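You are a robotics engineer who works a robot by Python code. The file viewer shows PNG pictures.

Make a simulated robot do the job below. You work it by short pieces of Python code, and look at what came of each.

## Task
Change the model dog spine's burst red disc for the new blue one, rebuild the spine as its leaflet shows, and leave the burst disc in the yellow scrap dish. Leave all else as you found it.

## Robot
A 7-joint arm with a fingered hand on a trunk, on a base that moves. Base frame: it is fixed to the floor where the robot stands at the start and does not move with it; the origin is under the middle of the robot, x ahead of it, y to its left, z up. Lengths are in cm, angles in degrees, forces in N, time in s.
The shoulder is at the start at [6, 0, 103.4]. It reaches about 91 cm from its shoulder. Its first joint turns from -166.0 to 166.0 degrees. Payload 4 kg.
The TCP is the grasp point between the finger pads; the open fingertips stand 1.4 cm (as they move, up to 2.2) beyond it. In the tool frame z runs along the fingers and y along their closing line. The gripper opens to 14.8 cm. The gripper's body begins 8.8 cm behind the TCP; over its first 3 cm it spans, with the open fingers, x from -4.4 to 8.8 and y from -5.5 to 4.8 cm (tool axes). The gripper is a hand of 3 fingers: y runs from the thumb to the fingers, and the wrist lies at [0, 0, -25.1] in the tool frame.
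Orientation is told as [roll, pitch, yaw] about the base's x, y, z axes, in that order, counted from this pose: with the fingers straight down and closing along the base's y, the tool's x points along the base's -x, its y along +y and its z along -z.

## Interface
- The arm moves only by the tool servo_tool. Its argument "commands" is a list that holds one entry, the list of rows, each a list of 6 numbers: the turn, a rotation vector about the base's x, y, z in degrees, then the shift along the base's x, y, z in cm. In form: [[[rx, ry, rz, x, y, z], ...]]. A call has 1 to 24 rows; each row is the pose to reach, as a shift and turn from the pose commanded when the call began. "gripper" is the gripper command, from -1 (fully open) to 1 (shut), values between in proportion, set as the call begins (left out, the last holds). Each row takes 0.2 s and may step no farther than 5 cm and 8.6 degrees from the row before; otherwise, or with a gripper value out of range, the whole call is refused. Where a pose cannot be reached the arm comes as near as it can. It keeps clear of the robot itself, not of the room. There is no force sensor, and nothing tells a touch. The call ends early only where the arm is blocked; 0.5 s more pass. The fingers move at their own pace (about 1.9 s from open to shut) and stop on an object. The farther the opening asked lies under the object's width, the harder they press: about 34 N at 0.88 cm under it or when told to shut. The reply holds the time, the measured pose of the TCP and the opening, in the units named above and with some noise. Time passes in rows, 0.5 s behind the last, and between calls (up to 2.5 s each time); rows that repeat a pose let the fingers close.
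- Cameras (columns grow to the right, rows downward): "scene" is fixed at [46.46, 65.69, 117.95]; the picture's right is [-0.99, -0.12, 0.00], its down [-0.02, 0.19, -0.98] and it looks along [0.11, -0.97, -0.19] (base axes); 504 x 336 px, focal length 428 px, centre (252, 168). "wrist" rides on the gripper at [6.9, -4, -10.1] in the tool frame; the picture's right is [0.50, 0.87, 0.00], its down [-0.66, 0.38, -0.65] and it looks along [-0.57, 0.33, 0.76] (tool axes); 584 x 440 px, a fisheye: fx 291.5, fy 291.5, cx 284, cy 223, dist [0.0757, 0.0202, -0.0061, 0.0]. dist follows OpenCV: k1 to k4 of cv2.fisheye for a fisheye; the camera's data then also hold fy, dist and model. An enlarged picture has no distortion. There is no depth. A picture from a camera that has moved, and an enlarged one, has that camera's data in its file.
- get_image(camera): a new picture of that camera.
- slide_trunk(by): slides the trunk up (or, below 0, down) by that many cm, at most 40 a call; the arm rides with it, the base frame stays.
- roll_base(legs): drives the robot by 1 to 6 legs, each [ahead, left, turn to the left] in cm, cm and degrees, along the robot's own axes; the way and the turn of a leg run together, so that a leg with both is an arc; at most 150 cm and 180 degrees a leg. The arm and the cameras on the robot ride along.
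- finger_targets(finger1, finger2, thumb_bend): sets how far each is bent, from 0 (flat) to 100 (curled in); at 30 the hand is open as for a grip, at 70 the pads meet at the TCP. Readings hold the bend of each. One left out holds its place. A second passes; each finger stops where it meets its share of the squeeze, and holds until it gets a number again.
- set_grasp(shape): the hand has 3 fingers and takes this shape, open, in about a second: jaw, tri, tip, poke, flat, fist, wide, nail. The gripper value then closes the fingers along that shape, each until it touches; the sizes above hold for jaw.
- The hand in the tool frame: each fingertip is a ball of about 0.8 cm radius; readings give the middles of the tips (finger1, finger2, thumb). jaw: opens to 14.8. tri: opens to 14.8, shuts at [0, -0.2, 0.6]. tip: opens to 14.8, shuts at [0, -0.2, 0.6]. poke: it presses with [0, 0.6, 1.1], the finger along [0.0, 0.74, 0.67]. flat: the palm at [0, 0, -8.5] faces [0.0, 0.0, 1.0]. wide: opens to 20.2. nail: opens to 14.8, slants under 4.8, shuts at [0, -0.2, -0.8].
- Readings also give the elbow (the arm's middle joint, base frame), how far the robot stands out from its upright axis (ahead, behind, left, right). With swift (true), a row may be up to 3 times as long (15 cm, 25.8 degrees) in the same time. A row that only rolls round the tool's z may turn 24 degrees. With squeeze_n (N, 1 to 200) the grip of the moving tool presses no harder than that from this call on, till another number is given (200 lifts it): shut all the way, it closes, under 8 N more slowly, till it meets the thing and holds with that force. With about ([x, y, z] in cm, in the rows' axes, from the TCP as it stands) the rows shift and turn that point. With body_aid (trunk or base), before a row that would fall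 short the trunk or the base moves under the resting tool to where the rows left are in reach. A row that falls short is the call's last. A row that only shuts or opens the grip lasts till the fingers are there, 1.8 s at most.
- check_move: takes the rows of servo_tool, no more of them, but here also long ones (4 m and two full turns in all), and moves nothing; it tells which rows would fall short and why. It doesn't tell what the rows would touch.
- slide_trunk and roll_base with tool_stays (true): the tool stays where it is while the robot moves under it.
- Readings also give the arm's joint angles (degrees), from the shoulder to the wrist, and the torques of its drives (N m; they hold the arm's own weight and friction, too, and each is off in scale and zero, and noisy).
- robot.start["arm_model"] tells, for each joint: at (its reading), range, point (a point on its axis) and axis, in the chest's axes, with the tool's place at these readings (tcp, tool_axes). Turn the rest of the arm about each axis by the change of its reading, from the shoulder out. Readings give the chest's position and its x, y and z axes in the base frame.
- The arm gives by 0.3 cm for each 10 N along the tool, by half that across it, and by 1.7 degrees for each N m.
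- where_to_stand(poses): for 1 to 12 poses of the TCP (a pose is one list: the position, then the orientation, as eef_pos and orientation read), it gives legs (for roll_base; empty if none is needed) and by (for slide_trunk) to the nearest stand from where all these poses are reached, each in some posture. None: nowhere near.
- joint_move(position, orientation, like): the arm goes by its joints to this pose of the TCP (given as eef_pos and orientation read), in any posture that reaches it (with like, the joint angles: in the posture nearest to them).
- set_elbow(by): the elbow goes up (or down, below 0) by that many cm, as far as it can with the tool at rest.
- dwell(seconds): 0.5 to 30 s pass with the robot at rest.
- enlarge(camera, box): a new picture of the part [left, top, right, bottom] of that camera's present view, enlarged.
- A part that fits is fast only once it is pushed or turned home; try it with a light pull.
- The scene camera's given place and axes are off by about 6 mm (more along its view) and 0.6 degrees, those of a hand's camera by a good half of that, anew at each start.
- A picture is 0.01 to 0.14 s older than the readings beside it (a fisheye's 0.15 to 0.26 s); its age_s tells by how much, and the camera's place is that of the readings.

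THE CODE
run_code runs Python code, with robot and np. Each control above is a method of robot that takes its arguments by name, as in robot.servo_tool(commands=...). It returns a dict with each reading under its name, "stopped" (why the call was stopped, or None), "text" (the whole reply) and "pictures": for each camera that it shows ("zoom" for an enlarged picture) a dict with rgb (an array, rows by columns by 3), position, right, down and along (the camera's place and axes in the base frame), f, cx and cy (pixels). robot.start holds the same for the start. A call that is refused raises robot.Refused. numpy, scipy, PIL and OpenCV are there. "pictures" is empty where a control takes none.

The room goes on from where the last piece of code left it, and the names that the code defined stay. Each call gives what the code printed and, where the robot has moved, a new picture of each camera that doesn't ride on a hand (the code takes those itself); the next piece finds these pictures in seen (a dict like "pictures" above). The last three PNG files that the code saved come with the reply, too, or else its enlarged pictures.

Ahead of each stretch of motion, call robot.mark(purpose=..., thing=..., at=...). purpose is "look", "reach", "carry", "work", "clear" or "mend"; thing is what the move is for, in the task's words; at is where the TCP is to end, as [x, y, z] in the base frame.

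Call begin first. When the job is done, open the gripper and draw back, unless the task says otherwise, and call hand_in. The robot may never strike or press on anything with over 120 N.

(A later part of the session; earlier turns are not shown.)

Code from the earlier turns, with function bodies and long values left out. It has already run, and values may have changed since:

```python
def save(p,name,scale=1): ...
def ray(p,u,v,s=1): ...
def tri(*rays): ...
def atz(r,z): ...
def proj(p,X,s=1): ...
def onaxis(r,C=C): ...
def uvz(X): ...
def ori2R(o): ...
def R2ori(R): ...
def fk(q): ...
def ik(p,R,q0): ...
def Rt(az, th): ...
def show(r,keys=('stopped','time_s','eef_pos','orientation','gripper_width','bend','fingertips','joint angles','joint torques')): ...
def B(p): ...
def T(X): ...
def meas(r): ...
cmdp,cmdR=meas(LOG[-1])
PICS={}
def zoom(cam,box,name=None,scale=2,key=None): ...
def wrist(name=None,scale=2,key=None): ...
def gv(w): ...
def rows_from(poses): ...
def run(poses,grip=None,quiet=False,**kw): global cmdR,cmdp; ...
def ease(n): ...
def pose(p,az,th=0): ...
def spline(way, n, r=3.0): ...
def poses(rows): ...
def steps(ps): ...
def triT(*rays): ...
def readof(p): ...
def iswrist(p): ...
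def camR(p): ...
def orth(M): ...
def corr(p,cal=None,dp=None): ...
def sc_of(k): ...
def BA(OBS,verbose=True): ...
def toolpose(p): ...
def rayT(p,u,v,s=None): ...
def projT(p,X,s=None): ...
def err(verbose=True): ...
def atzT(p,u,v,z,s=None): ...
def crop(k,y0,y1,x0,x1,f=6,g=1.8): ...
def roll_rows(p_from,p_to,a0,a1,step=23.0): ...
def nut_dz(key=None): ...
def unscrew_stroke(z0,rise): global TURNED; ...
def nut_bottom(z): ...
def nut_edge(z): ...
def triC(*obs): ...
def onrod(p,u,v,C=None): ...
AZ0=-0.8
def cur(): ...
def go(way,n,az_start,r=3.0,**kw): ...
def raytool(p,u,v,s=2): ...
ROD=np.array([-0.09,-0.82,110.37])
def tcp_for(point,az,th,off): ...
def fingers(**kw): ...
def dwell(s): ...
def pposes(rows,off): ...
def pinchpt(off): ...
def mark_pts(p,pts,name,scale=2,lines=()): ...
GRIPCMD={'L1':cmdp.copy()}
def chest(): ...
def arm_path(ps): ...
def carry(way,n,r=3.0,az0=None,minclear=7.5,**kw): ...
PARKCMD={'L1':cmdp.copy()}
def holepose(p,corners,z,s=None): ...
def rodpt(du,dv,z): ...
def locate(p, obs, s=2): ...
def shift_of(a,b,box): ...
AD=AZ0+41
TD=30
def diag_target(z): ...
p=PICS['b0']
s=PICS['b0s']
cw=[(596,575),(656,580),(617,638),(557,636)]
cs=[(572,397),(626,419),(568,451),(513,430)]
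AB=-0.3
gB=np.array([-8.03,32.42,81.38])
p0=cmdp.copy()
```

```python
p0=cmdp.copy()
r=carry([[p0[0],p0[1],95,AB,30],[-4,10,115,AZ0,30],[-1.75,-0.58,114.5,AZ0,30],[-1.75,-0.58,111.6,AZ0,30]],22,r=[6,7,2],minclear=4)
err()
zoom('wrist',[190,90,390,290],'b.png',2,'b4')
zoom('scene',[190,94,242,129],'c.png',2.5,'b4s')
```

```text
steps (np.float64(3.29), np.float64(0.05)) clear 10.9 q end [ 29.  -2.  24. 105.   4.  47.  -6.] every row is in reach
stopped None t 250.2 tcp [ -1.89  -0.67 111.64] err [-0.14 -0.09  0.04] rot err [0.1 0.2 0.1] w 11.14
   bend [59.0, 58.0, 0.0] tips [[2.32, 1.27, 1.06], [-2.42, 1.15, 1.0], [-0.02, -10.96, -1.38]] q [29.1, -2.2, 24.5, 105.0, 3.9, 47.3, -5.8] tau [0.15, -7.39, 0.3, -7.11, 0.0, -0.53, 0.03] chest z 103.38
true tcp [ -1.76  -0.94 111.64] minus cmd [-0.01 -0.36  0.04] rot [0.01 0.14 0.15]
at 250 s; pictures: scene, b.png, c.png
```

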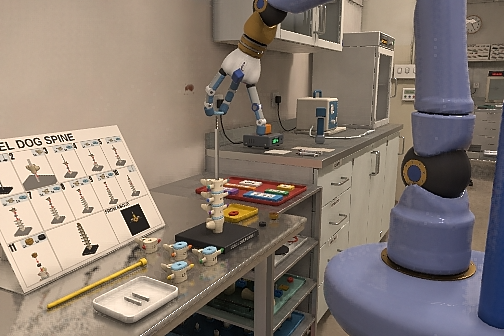

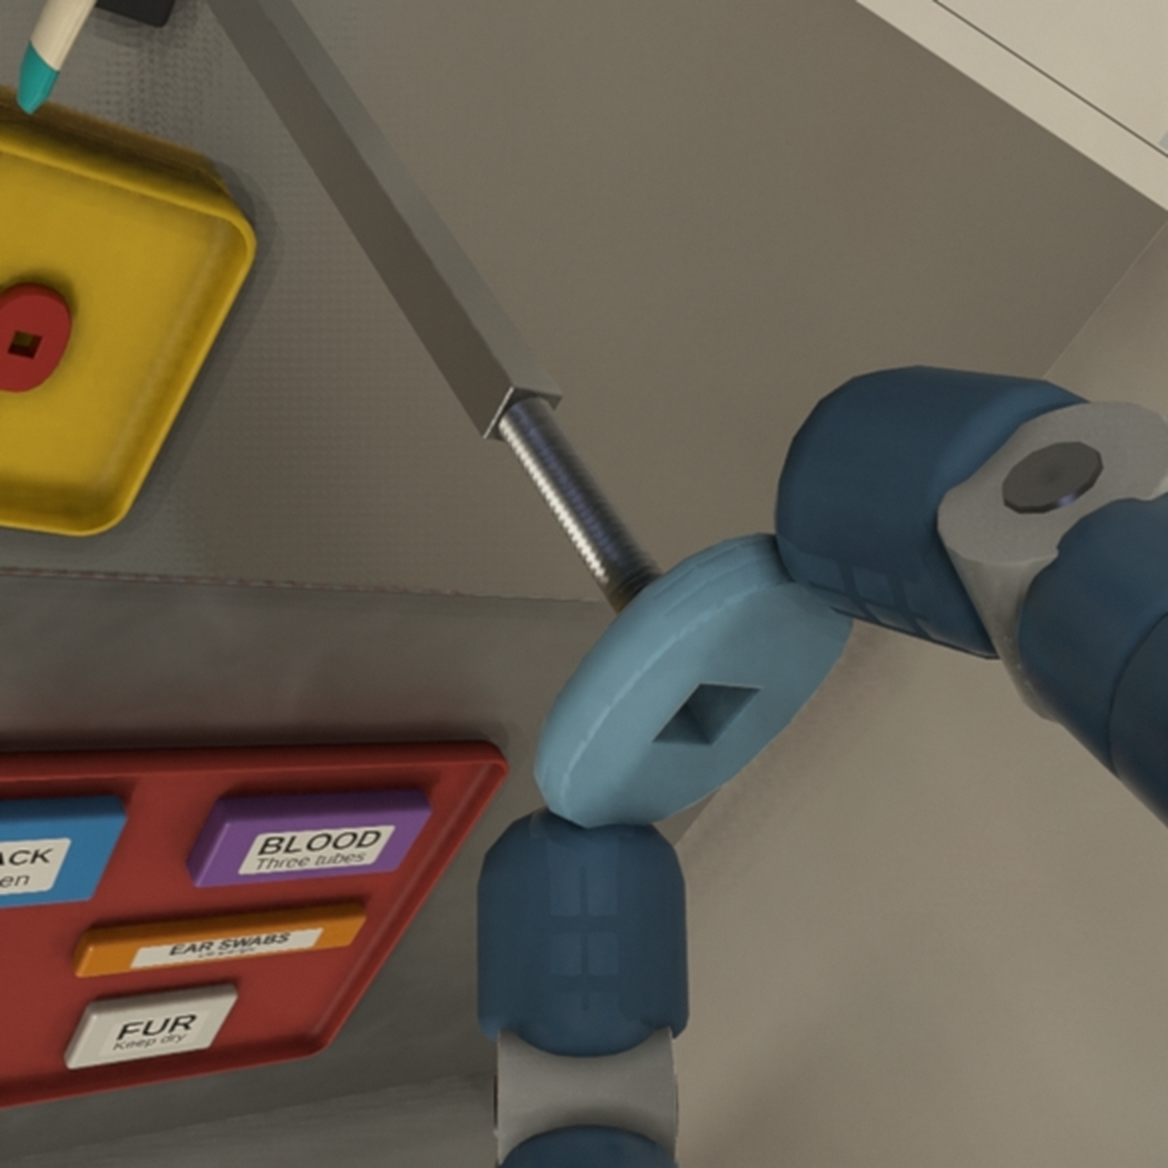

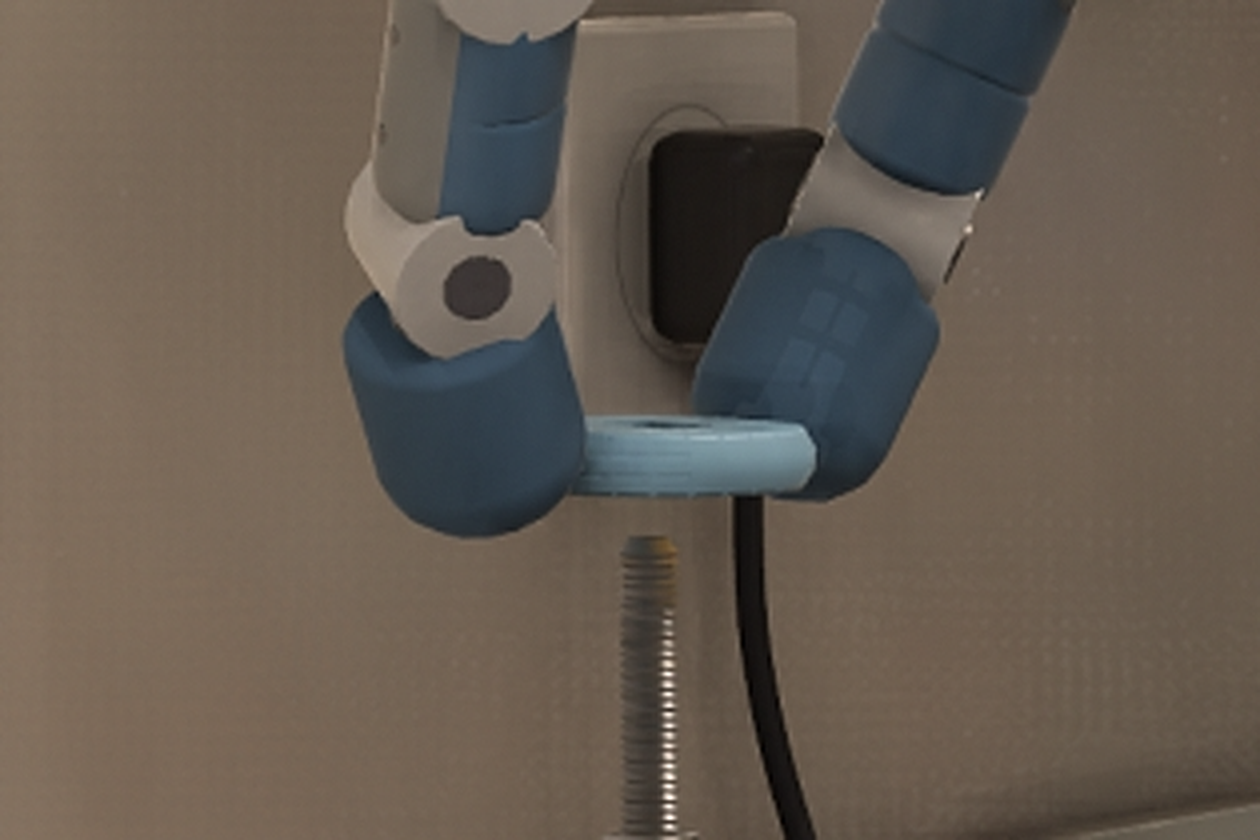

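```python
def zs(s,y,x=650,sc=2.5):
    o,d=rayT(s,x,y,sc); t=((np.r_[ROD[:2]]-o[:2])@d[:2])/(d[:2]@d[:2]); return o+t*d
def sqfit(p,pts,z):
    # pts: {(su,sv):(px,py)} corners by sign -> centre, yaw, side
    S=np.array([complex(*k) for k in pts]); P=np.array([complex(*atzT(p,*v,z)[:2]) for v in pts.values()])
    A=np.c_[np.ones(len(S)),S]; (c,m),*_=np.linalg.lstsq(A,P,rcond=None)
    return np.array([c.real,c.imag]),round(float(np.degrees(np.angle(m))),1),round(float(2*abs(m)),3)
p=PICS['b4']; s=PICS['b4s']
tip=zs(s,535,649); top=zs(s,424,672); print('scene tip',tip,'hole top',top, 'diff',top-tip)
rod=sqfit(p,{(-1,1):(513,388),(1,1):(562,396),(-1,-1):(484,437)},107.44); print('rod',rod)
zt=110.37+top[2]-tip[2]
hole=sqfit(p,{(-1,1):(699,683),(1,1):(761,686),(1,-1):(712,744),(-1,-1):(653,741)},zt); print('hole',hole,zt)
d=hole[0]-rod[0]; o,dd=rayT(s,650,500); rt=np.array([dd[1],-dd[0]])/np.hypot(*dd[:2]); print('offset',d,'along scene right',d@rt,'scene says',(top-tip)[:2]@rt,rt)
```

```text
scene tip [ -0.12  -0.79 110.38] hole top [ -0.31  -0.93 111.46] diff [-0.19 -0.14  1.08]
rod (array([-0.37, -0.77]), 0.5, 0.629)
hole (array([-0.4 , -0.86]), -1.3, 0.772) 111.45229824139625
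offset [-0.03 -0.09] along scene right 0.0764308281213619 scene says 0.23462505938418787 [-0.81 -0.59]
at 250 s; pictures: none, as the robot has not moved
```

```python
p0=cmdp.copy()
r=run([pose(p0+np.array([0.08,0.09,-0.25])*s,AZ0,30) for s in (0.5,1)])
err()
zoom('wrist',[245,150,355,260],'b.png',2,'b5')
zoom('scene',[200,102,236,126],'c.png',2.5,'b5s')
```

```text
stopped None t 251.0 tcp [ -1.78  -0.59 111.53] err [-0.11 -0.1   0.18] rot err [0.1 0.2 0.1] w 11.14
   bend [59.0, 58.0, 0.0] tips [[2.32, 1.27, 1.06], [-2.42, 1.15, 1.0], [-0.02, -10.96, -1.38]] q [29.0, -1.9, 24.6, 105.0, 3.6, 47.0, -5.4] tau [0.07, -6.95, 0.31, -7.06, 0.02, -0.61, 0.03] chest z 103.38
true tcp [ -1.67  -0.75 111.58] minus cmd [ 0.   -0.26  0.23] rot [-0.01  0.2  -0.01]
at 251 s; pictures: scene, b.png, c.png
```

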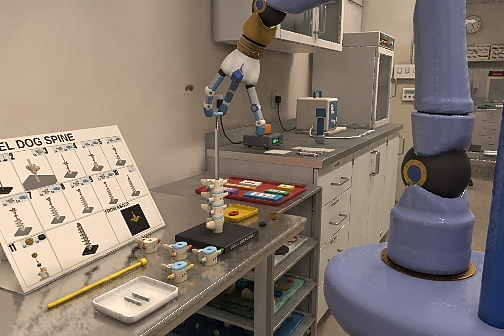

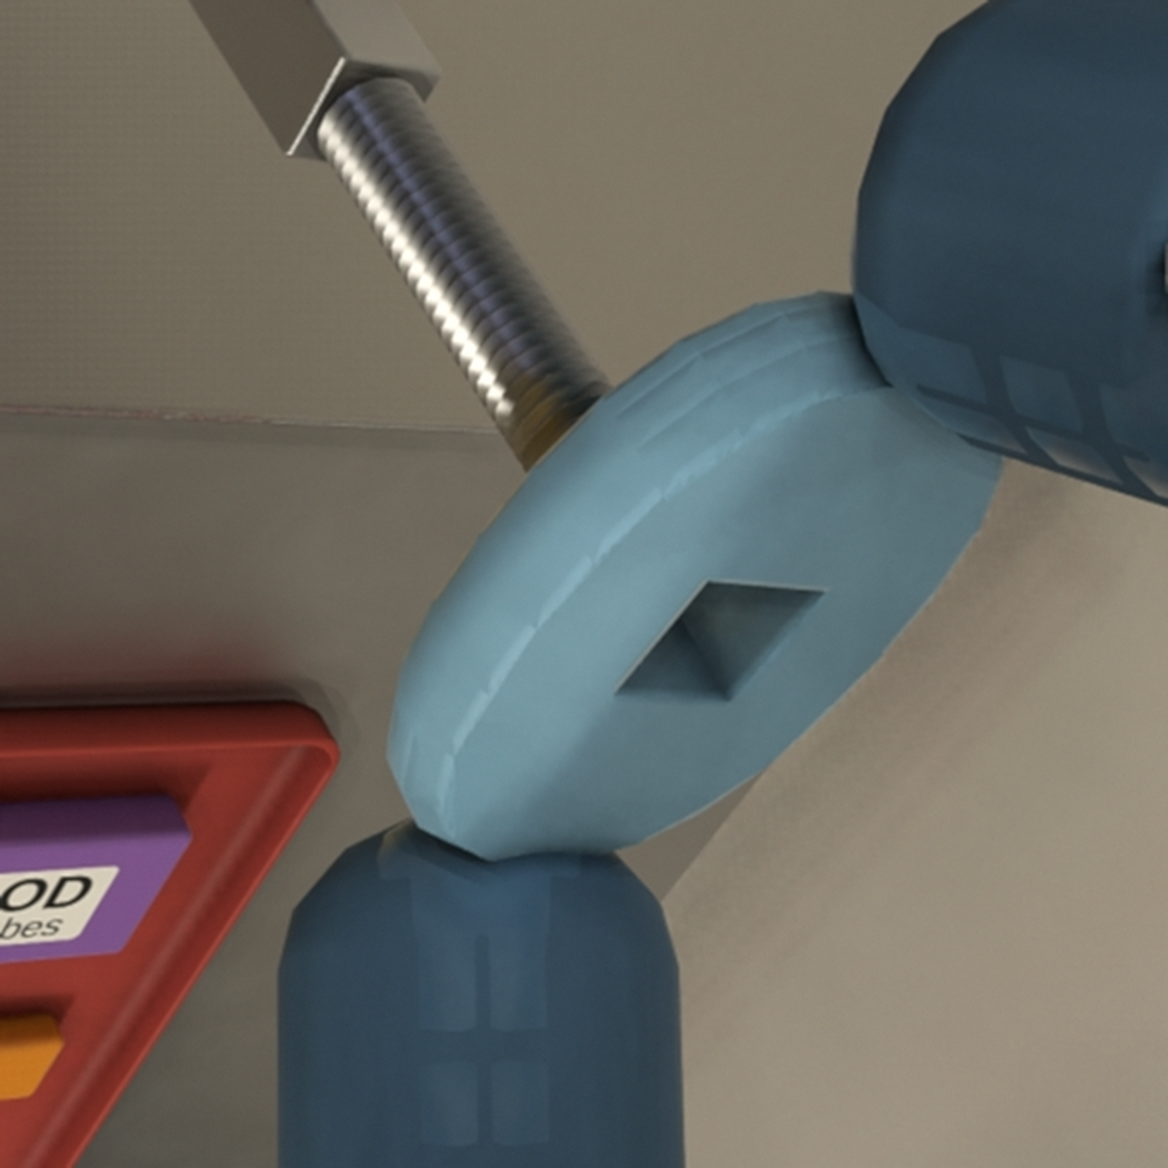

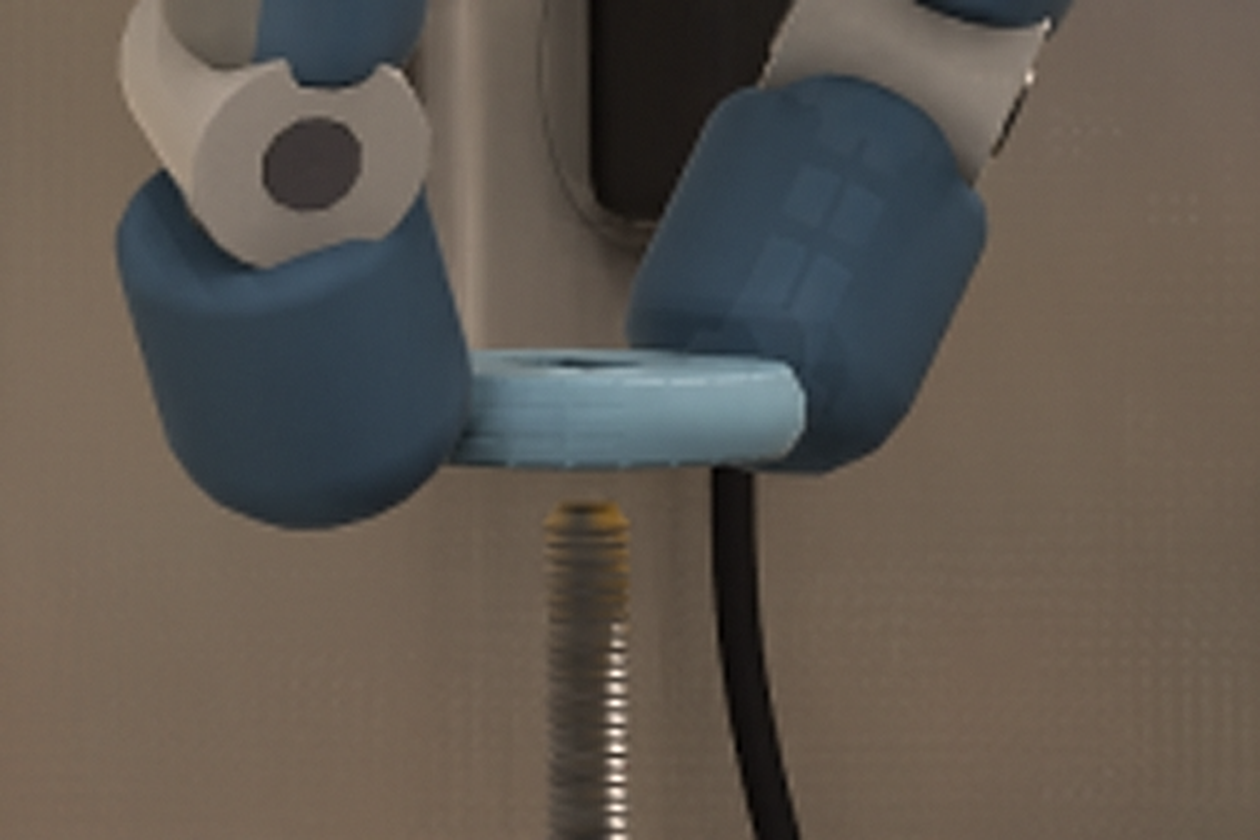

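```python
p=PICS['b5']; s=PICS['b5s']
tip=zs(s,502,587); top=zs(s,361,580); zt=110.37+top[2]-tip[2]
rod=sqfit(p,{(-1,1):(343,58),(1,1):(441,74),(-1,-1):(288,155)},107.44)
hole=sqfit(p,{(-1,1):(708,580),(1,1):(829,591),(1,-1):(727,699),(-1,-1):(613,695)},zt); print(rod,hole,zt,hole[0]-rod[0])
p=PICS['r4']
rod=sqfit(p,{(-1,1):(532,427),(1,1):(580,435),(-1,-1):(502,475)},107.44)
hole=sqfit(p,{(-1,1):(706,687),(1,1):(770,688),(1,-1):(719,738),(-1,-1):(655,740)},111.2); print(rod,hole,hole[0]-rod[0])
```

```text
(array([-0.18, -0.83]), 0.7, 0.654) (array([-0.19, -0.77]), -3.5, 0.789) 111.31268534010674 [-0.    0.06]
(array([-0.05, -0.9 ]), -0.5, 0.639) (array([-0.21, -0.76]), -3.7, 0.748) [-0.16  0.13]
at 251 s; pictures: none, as the robot has not moved
```

```python
p0=cmdp.copy()
r=run([pose([p0[0],p0[1]-0.03,z],AZ0,30) for z in (111.15,110.9,110.6,110.2,109.7,109.2,108.8,108.55)])
err()
zoom('wrist',[245,150,355,260],'b.png',2,'b6')
zoom('scene',[196,108,240,137],'c.png',2.5,'b6s')
```

```text
stopped None t 252.8 tcp [ -1.72  -0.41 108.47] err [-0.05  0.11 -0.08] rot err [0.1 0.2 0.1] w 11.11
   bend [59.0, 58.0, 0.0] tips [[2.15, 1.27, 1.01], [-2.42, 1.15, 1.0], [-0.02, -10.96, -1.38]] q [28.5, -1.2, 24.6, 109.3, 3.2, 42.0, -5.0] tau [0.41, -6.97, 0.44, -7.13, 0.32, -0.39, -0.05] chest z 103.38
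true tcp [ -1.81  -0.64 108.72] minus cmd [-0.14 -0.12  0.17] rot [-0.05  0.19  0.02]
at 253 s; pictures: scene, b.png, c.png
```

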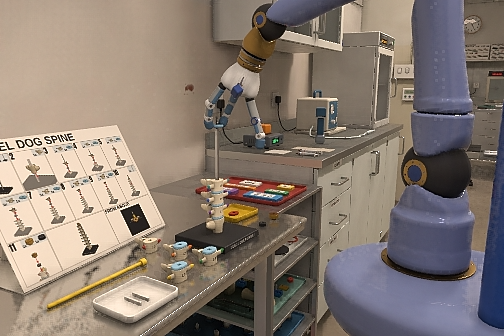

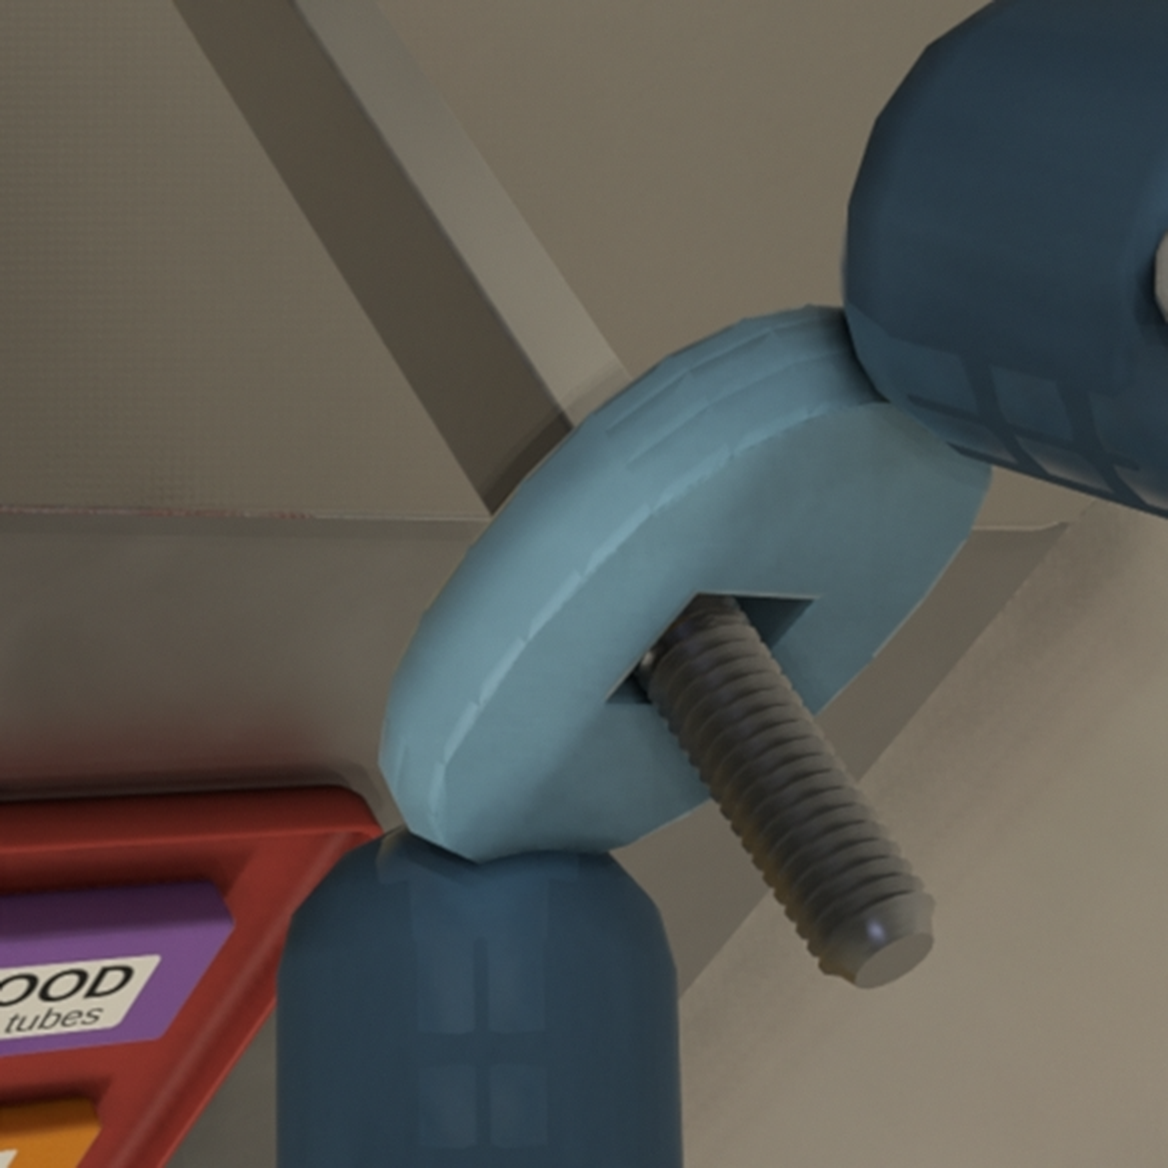

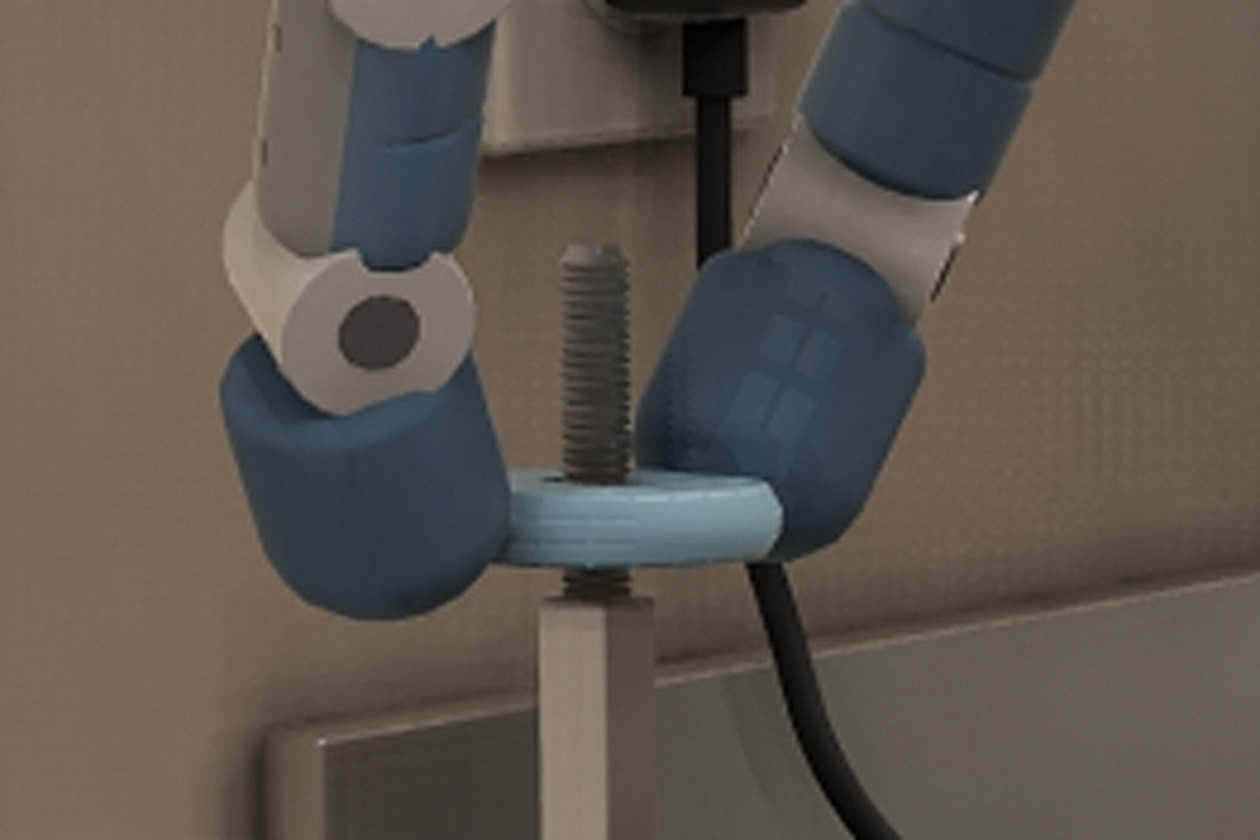

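```python
p0=cmdp.copy(); pc=pinchpt(np.array([0,1.2,1.0])); off=np.array([0,1.2,1.0])
rows=[[pc[0],pc[1]-dv,pc[2]-dz,a,30] for dv,dz,a in [(0.06,0.08,0.2),(0.11,0.2,1.0),(0.11,0.4,1.0),(0.11,0.6,1.0),(0.11,0.8,1.0)]]
r=run(pposes(rows,off))
err()
zoom('wrist',[245,150,355,260],'b.png',2,'b7')
zoom('scene',[196,108,240,137],'c.png',2.5,'b7s')
```

```text
stopped None t 254.3 tcp [ -1.79  -0.79 107.96] err [-0.12 -0.11  0.21] rot err [-0.   0.1  0. ] w 11.16
   bend [59.0, 58.0, 0.0] tips [[2.23, 1.2, 0.97], [-2.43, 1.32, 0.98], [-0.02, -10.96, -1.38]] q [28.8, -0.9, 23.9, 110.3, 5.2, 40.9, -9.1] tau [0.29, -6.94, 0.14, -6.52, -0.04, -0.48, 0.02] chest z 103.38
true tcp [ -1.71  -0.95 108.04] minus cmd [-0.04 -0.27  0.29] rot [-0.08  0.18  0.04]
at 254 s; pictures: scene, b.png, c.png
```

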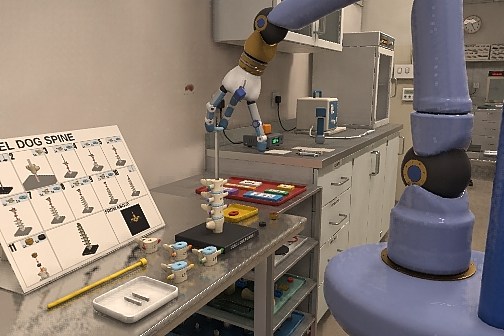

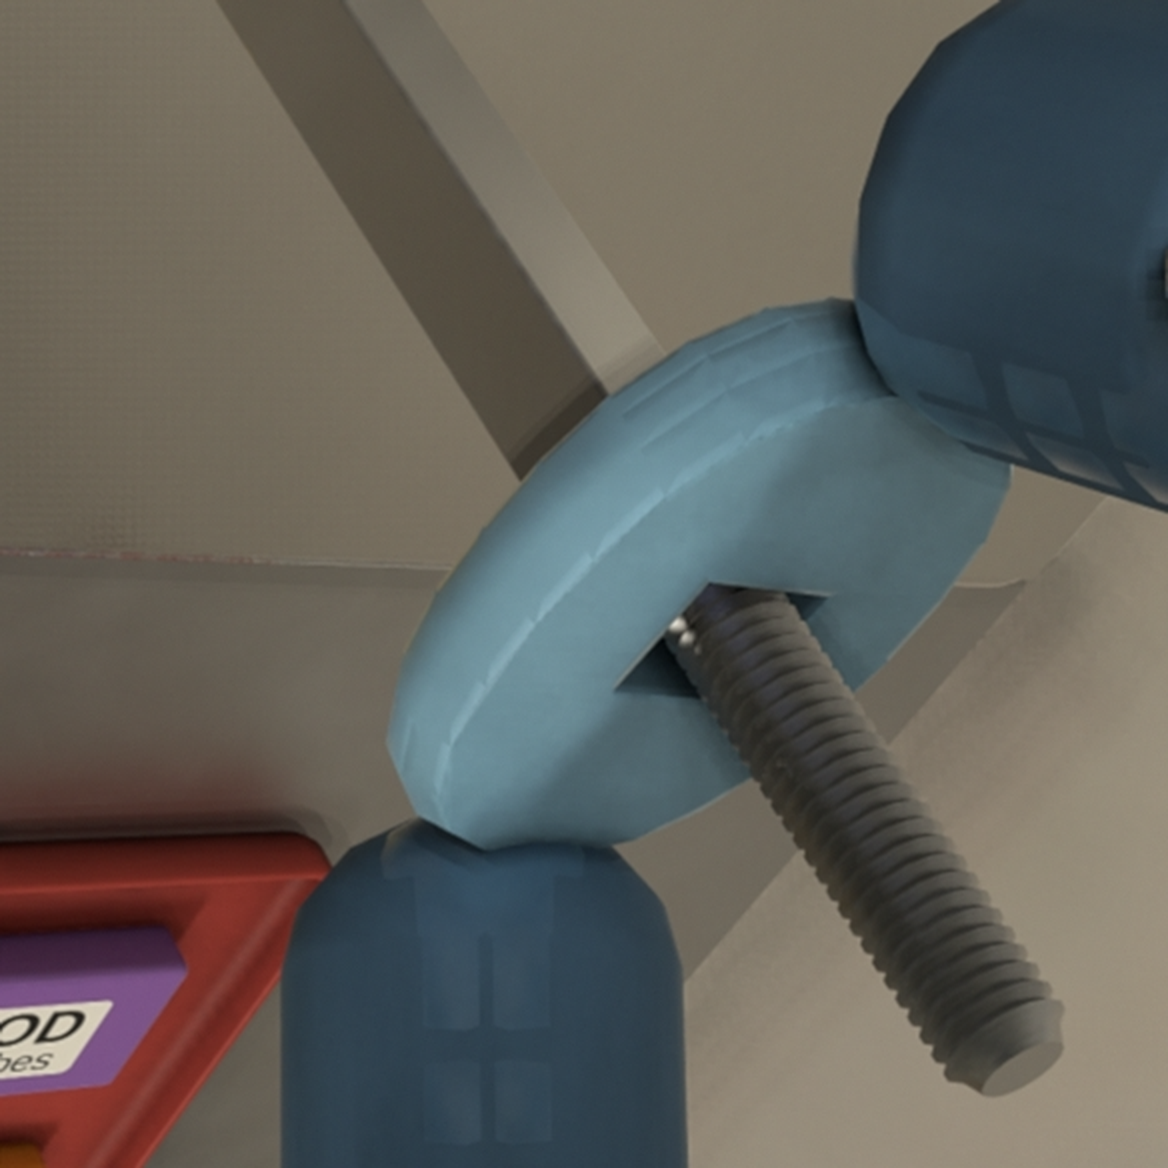

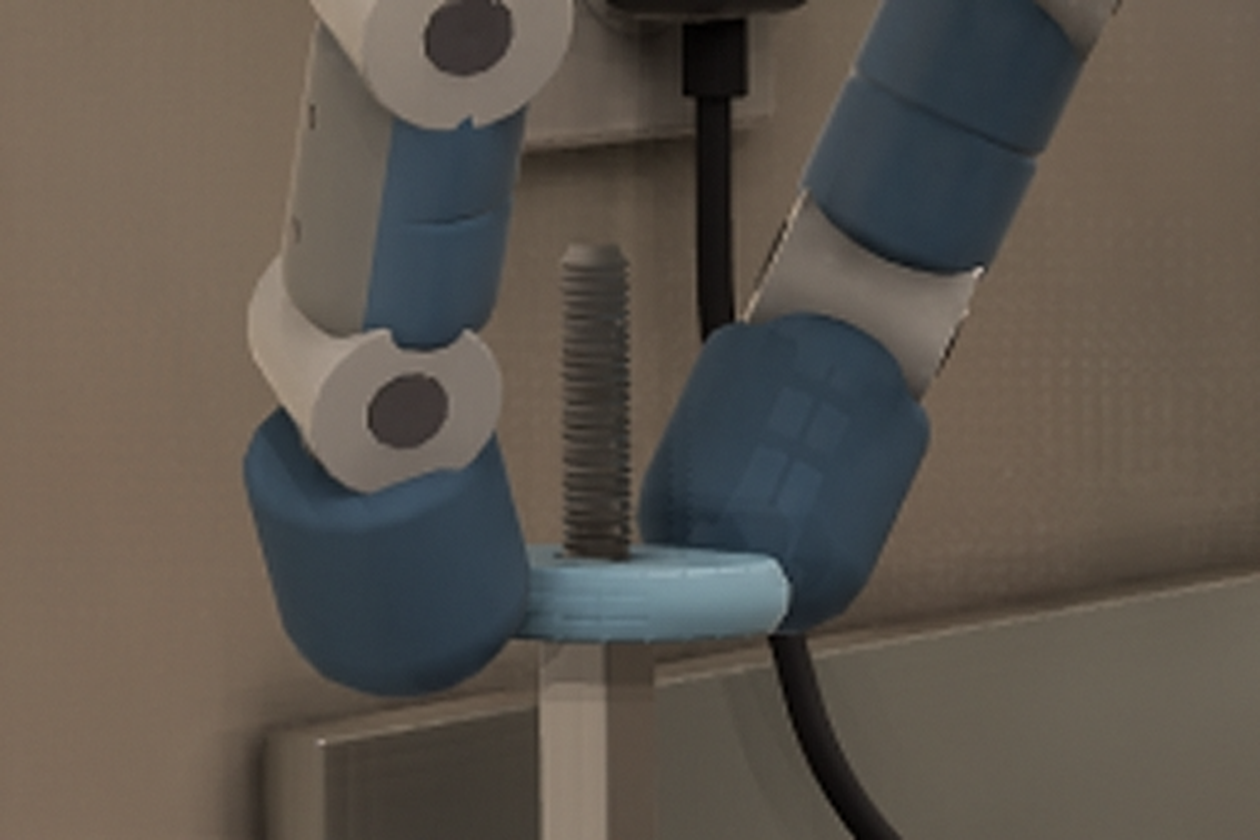

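```python
p0=cmdp.copy(); p1=np.array([p0[0]-0.03,p0[1]+0.02,95.7]); print(p0,p1)
r=run([pose(p0+(p1-p0)*s,1.0,30) for s in ease(15)])
err()
zoom('wrist',[190,90,390,290],'b.png',2,'b8')
zoom('scene',[190,158,242,193],'c.png',2,'b8s')
```

```text
[ -1.67  -0.68 107.75] [-1.7  -0.66 95.7 ]
stopped None t 257.5 tcp [-1.81 -0.61 95.9 ] err [-0.11  0.05  0.2 ] rot err [-0.   0.1  0. ] w 11.13
   bend [59.0, 58.0, 0.0] tips [[2.23, 1.2, 0.97], [-2.43, 1.32, 0.98], [-0.02, -10.96, -1.38]] q [30.5, 8.8, 28.0, 123.5, -4.8, 19.0, -1.0] tau [0.39, -8.3, 0.7, -4.79, 0.13, -0.21, -0.01] chest z 103.41
true tcp [-1.69 -0.89 95.99] minus cmd [ 0.01 -0.23  0.29] rot [-0.04  0.13  0.01]
at 258 s; pictures: scene, b.png, c.png
```

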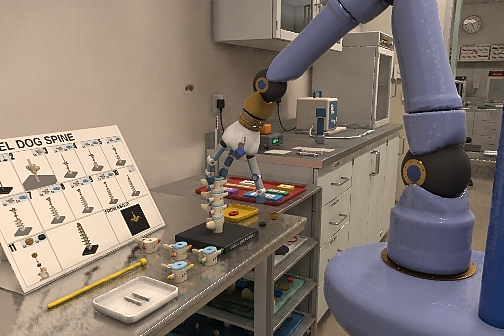

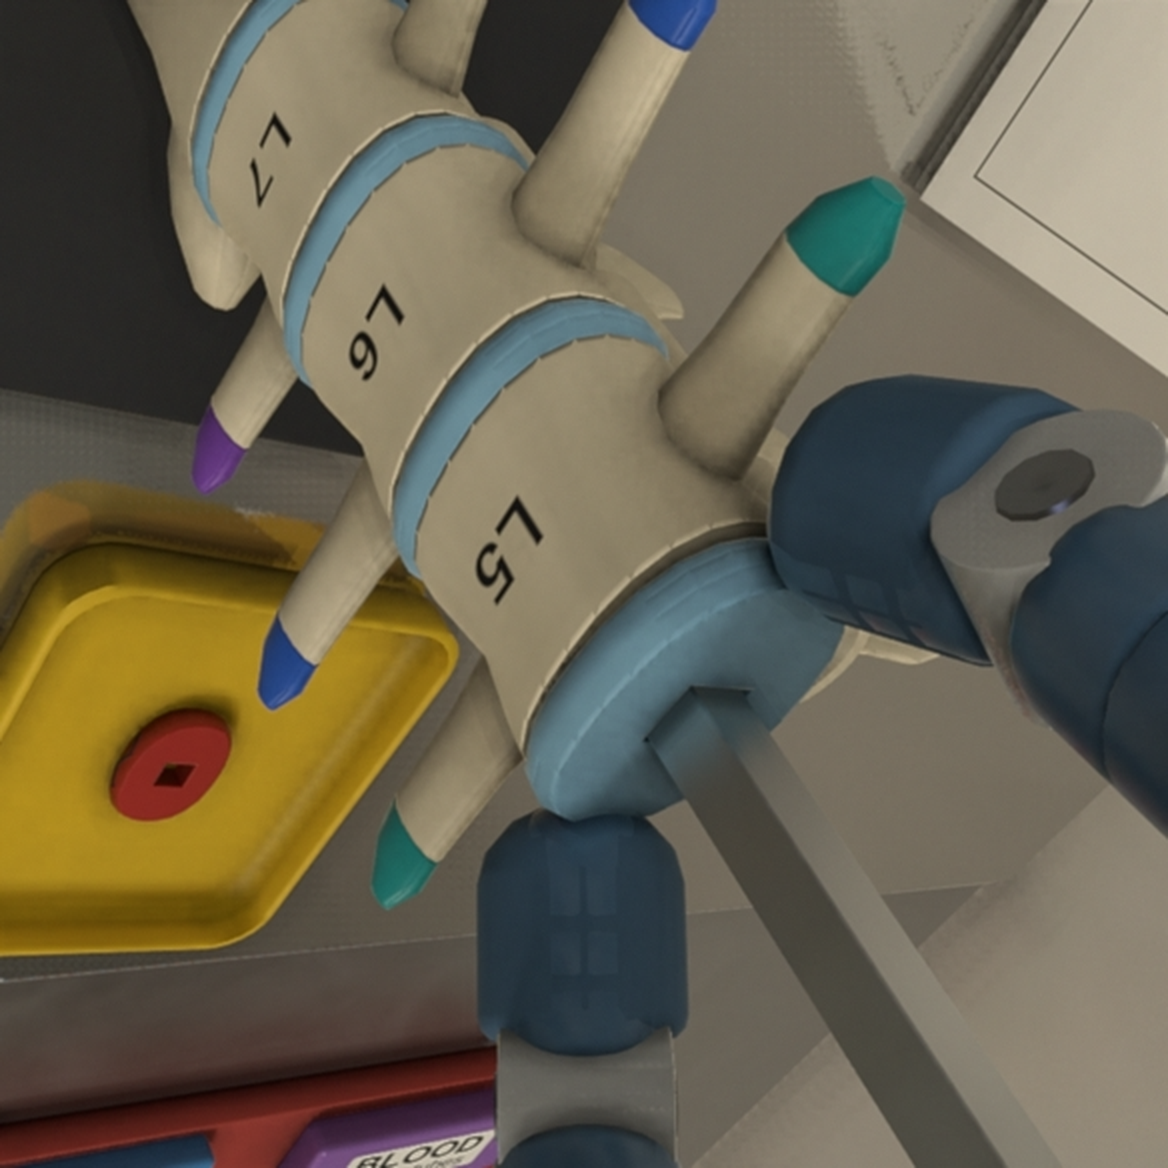

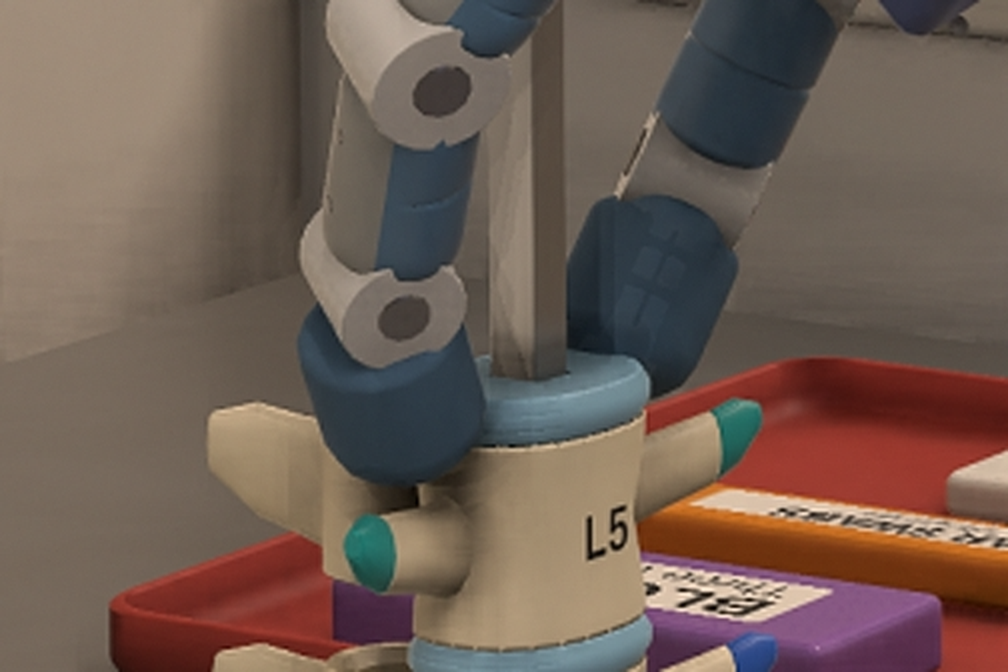

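```python
robot.mark(purpose='clear',thing='new blue disc',at=B(cmdp+[-4,0,2]).tolist())
fingers(finger1=57,finger2=57)
zoom('scene',[190,158,242,193],'a.png',2,'b9s')
g=PARKCMD['L4']+np.array([0.0,0.08,0.08])
robot.mark(purpose='reach',thing='vertebra L4 with its disc',at=B(g).tolist())
p0=cmdp.copy()
r=carry([[p0[0]-1.0,p0[1],97.2,1,30],[-8,p0[1]+0.3,97,4,30],[g[0]-0.5,g[1]-1,92,AD,TD],[g[0],g[1],88,AD,TD],[g[0],g[1],84.6,AD,TD]],18,r=[1,3,3,2],minclear=3)
err()
zoom('wrist',[190,90,390,290],'b.png',2,'m0')
```

```text
t 258.8 bend [55.0, 54.0, 0.0] tips [[3.06, 1.79, 0.73], [-3.25, 1.83, 0.83], [-0.02, -10.96, -1.38]] stopped None
steps (np.float64(1.82), np.float64(4.79)) clear 6.4 q end [ 38.  25.  45. 137.  50.   2. -90.] every row is in reach
stopped None t 262.7 tcp [-8.46 11.11 84.84] err [-0.04 -0.03  0.24] rot err [-0.14  0.01 -0.  ] w 11.62
   bend [56.0, 56.0, 0.0] tips [[3.01, 1.74, 0.61], [-2.98, 1.69, 0.64], [-0.02, -10.96, -1.38]] q [37.1, 24.0, 43.7, 136.7, 52.6, 2.9, -92.0] tau [0.81, -9.94, 2.42, -3.67, 0.09, 0.01, -0.03] chest z 103.4
true tcp [-8.43 10.91 84.8 ] minus cmd [-0.01 -0.23  0.2 ] rot [-0.14  0.04 -0.02]
at 263 s; pictures: scene, a.png, b.png
```

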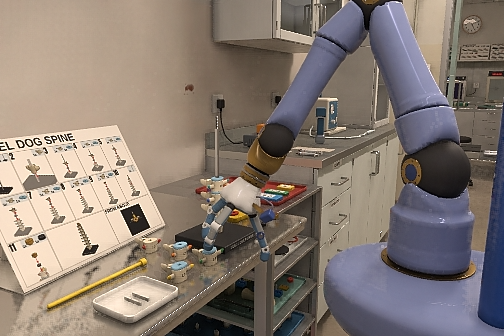

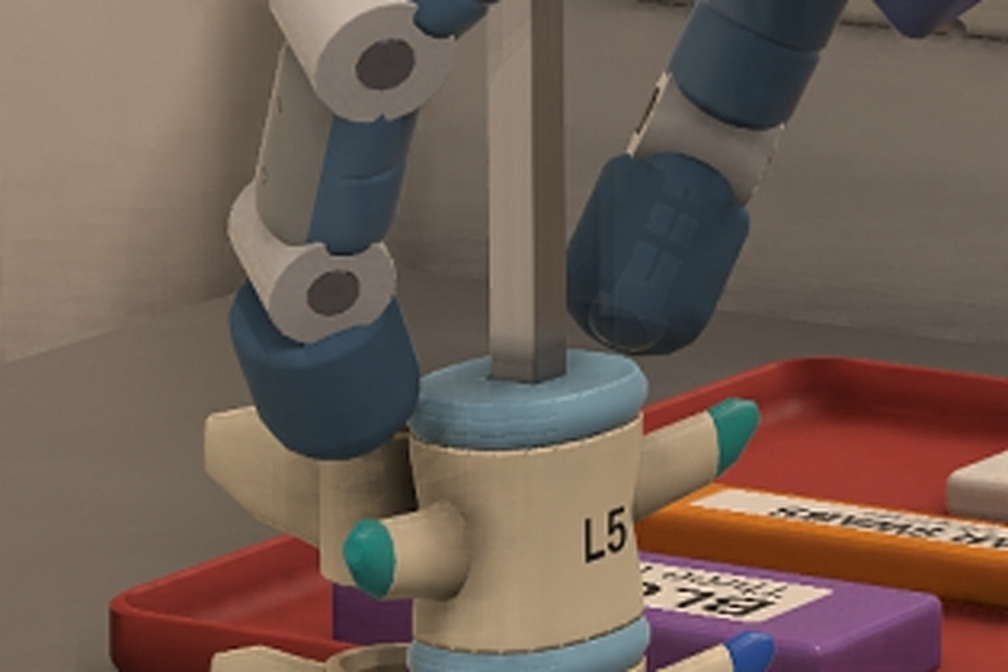

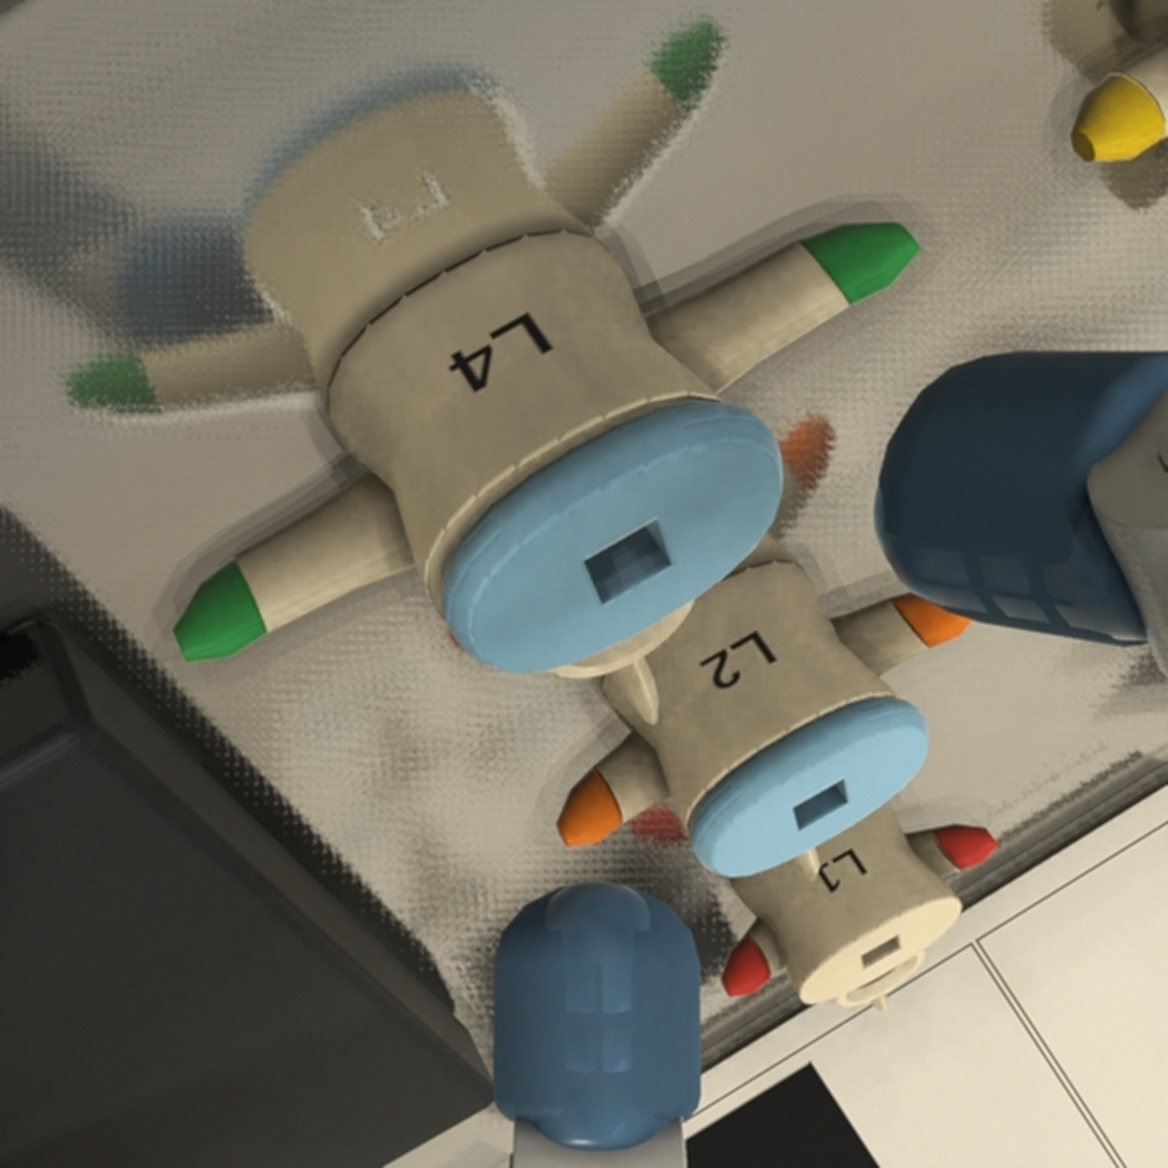

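```python
def rel(key,pts,z):
    p=PICS[key]; tp=toolpose(p)[0]; P=np.array([atzT(p,*q,z) for q in pts]); return P,P.mean(0)-tp
for key,pts,zb in [('l4a',[(943,293),(195,705)],95.6),('m0',[(917,244),(180,646)],80.07)]:
    P,m=rel(key,pts,zb+1.76); d=P[0]-P[1]; print(key,P,m,np.degrees(np.arctan2(-d[0],d[1])),np.linalg.norm(d))
for key,pts,zb in [('l4a',[(520,408)],95.6),('m0',[(500,352)],80.07),('l4b',[(686,648)],95.6),('l4h',[(695,633)],80.07)]:
    P,m=rel(key,pts,zb+1.3); print(key,P,m)
print(sqfit(PICS['m0'],{(-1,1):(657,519),(1,1):(670,565),(1,-1):(601,603),(-1,-1):(584,559)},83.27))
print(sqfit(PICS['m0'],{(-1,1):(845,779),(1,1):(847,802),(1,-1):(797,831),(-1,-1):(794,809)},83.27))
```

```text
l4a [[-0.53  3.18 97.36]
 [-0.83 -4.89 97.36]] [ 0.56  0.93 -2.7 ] -2.1200760038015827 8.07248552955085
m0 [[-8.19 15.8  81.83]
 [-8.54  8.03 81.83]] [ 0.06  1.   -2.97] -2.576629851967895 7.782908267941366
l4a [[-1.6  -0.89 96.9 ]] [-0.36  0.9  -3.16]
m0 [[-9.24 11.88 81.37]] [-0.81  0.97 -3.43]
l4b [[-1.63 -0.73 96.9 ]] [-0.43  0.95 -0.03]
l4h [[-8.63 11.97 81.37]] [-0.05  1.12 -0.35]
(array([-8.16, 11.93]), -2.2, 0.72)
(array([-1.41, 13.08]), -1.4, 0.693)
at 263 s; pictures: none, as the robot has not moved
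```

```python
old=PICS['m0']
n=zoom('wrist',[190,90,390,290],'b.png',2,'m1'); err()
print(old.get('age_s'),n.get('age_s'),shift_of(old,n,[150,130,330,330]))
```

```text
true tcp [-8.43 10.91 84.8 ] minus cmd [-0.01 -0.23  0.2 ] rot [-0.14  0.04 -0.02]
0.215 0.215 (1.0, array([0.  , 0.01]))
at 263 s; pictures: b.png
```

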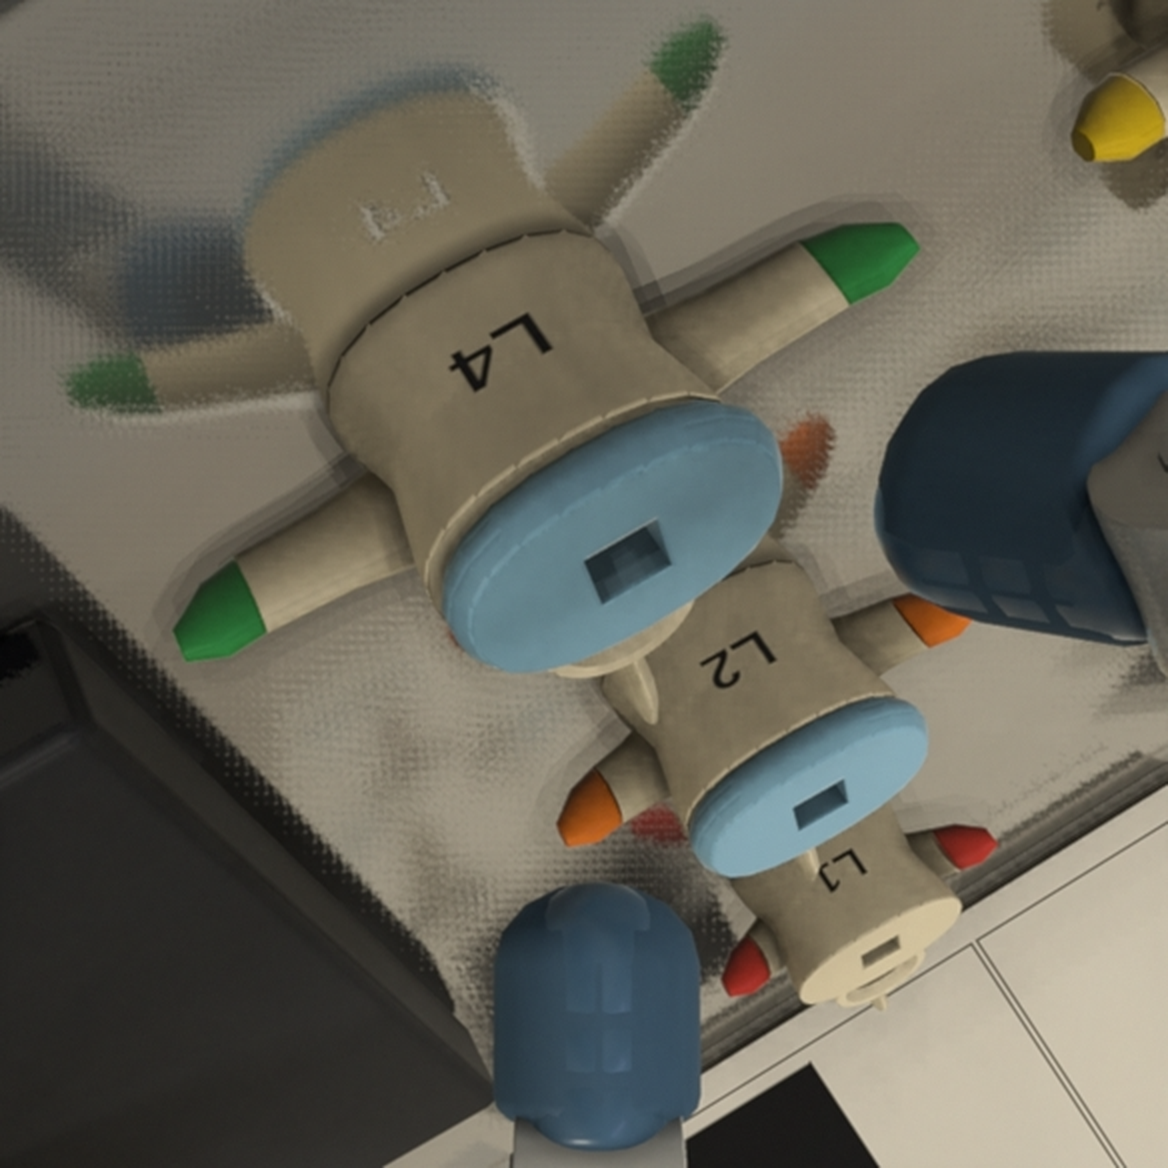

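```python
print(ease(5),ease(18)[-3:])
for key,pts,zb in [('l4c',[(687,667)],95.6),('l4h',[(695,633)],80.07),('l3c',[(691,626)],80.07)]:
    P,m=rel(key,pts,zb+1.3); print(key,P,m,toolpose(PICS[key])[0])
print(sqfit(PICS['l4h'],{(-1,1):(875,828),(1,1):(880,864),(1,-1):(797,908),(-1,-1):(792,874)},83.27))
print(sqfit(PICS['l4h'],{(-1,1):(1006,1013),(1,1):(1006,1033),(1,-1):(952,1060),(-1,-1):(952,1040)},83.27))
print(sqfit(PICS['l3c'],{(-1,1):(858,823),(1,1):(860,858),(1,-1):(779,902),(-1,-1):(776,868)},83.27))
```

```text
[0.13 0.37 0.63 0.87 1.  ] [0.94 0.98 1.  ]
l4c [[-1.23 -0.76 96.9 ]] [-0.05  0.91 -0.1 ] [-1.17 -1.67 97.  ]
l4h [[-8.63 11.97 81.37]] [-0.05  1.12 -0.35] [-8.58 10.84 81.72]
l3c [[-8.31 21.59 81.37]] [-0.22  1.11 -0.32] [-8.09 20.49 81.69]
(array([-7.25, 12.03]), -3.4, 0.781)
(array([ 0.09, 13.26]), -6.6, 0.829)
(array([-7.14, 21.53]), -4.2, 0.729)
at 263 s; pictures: none, as the robot has not moved
```

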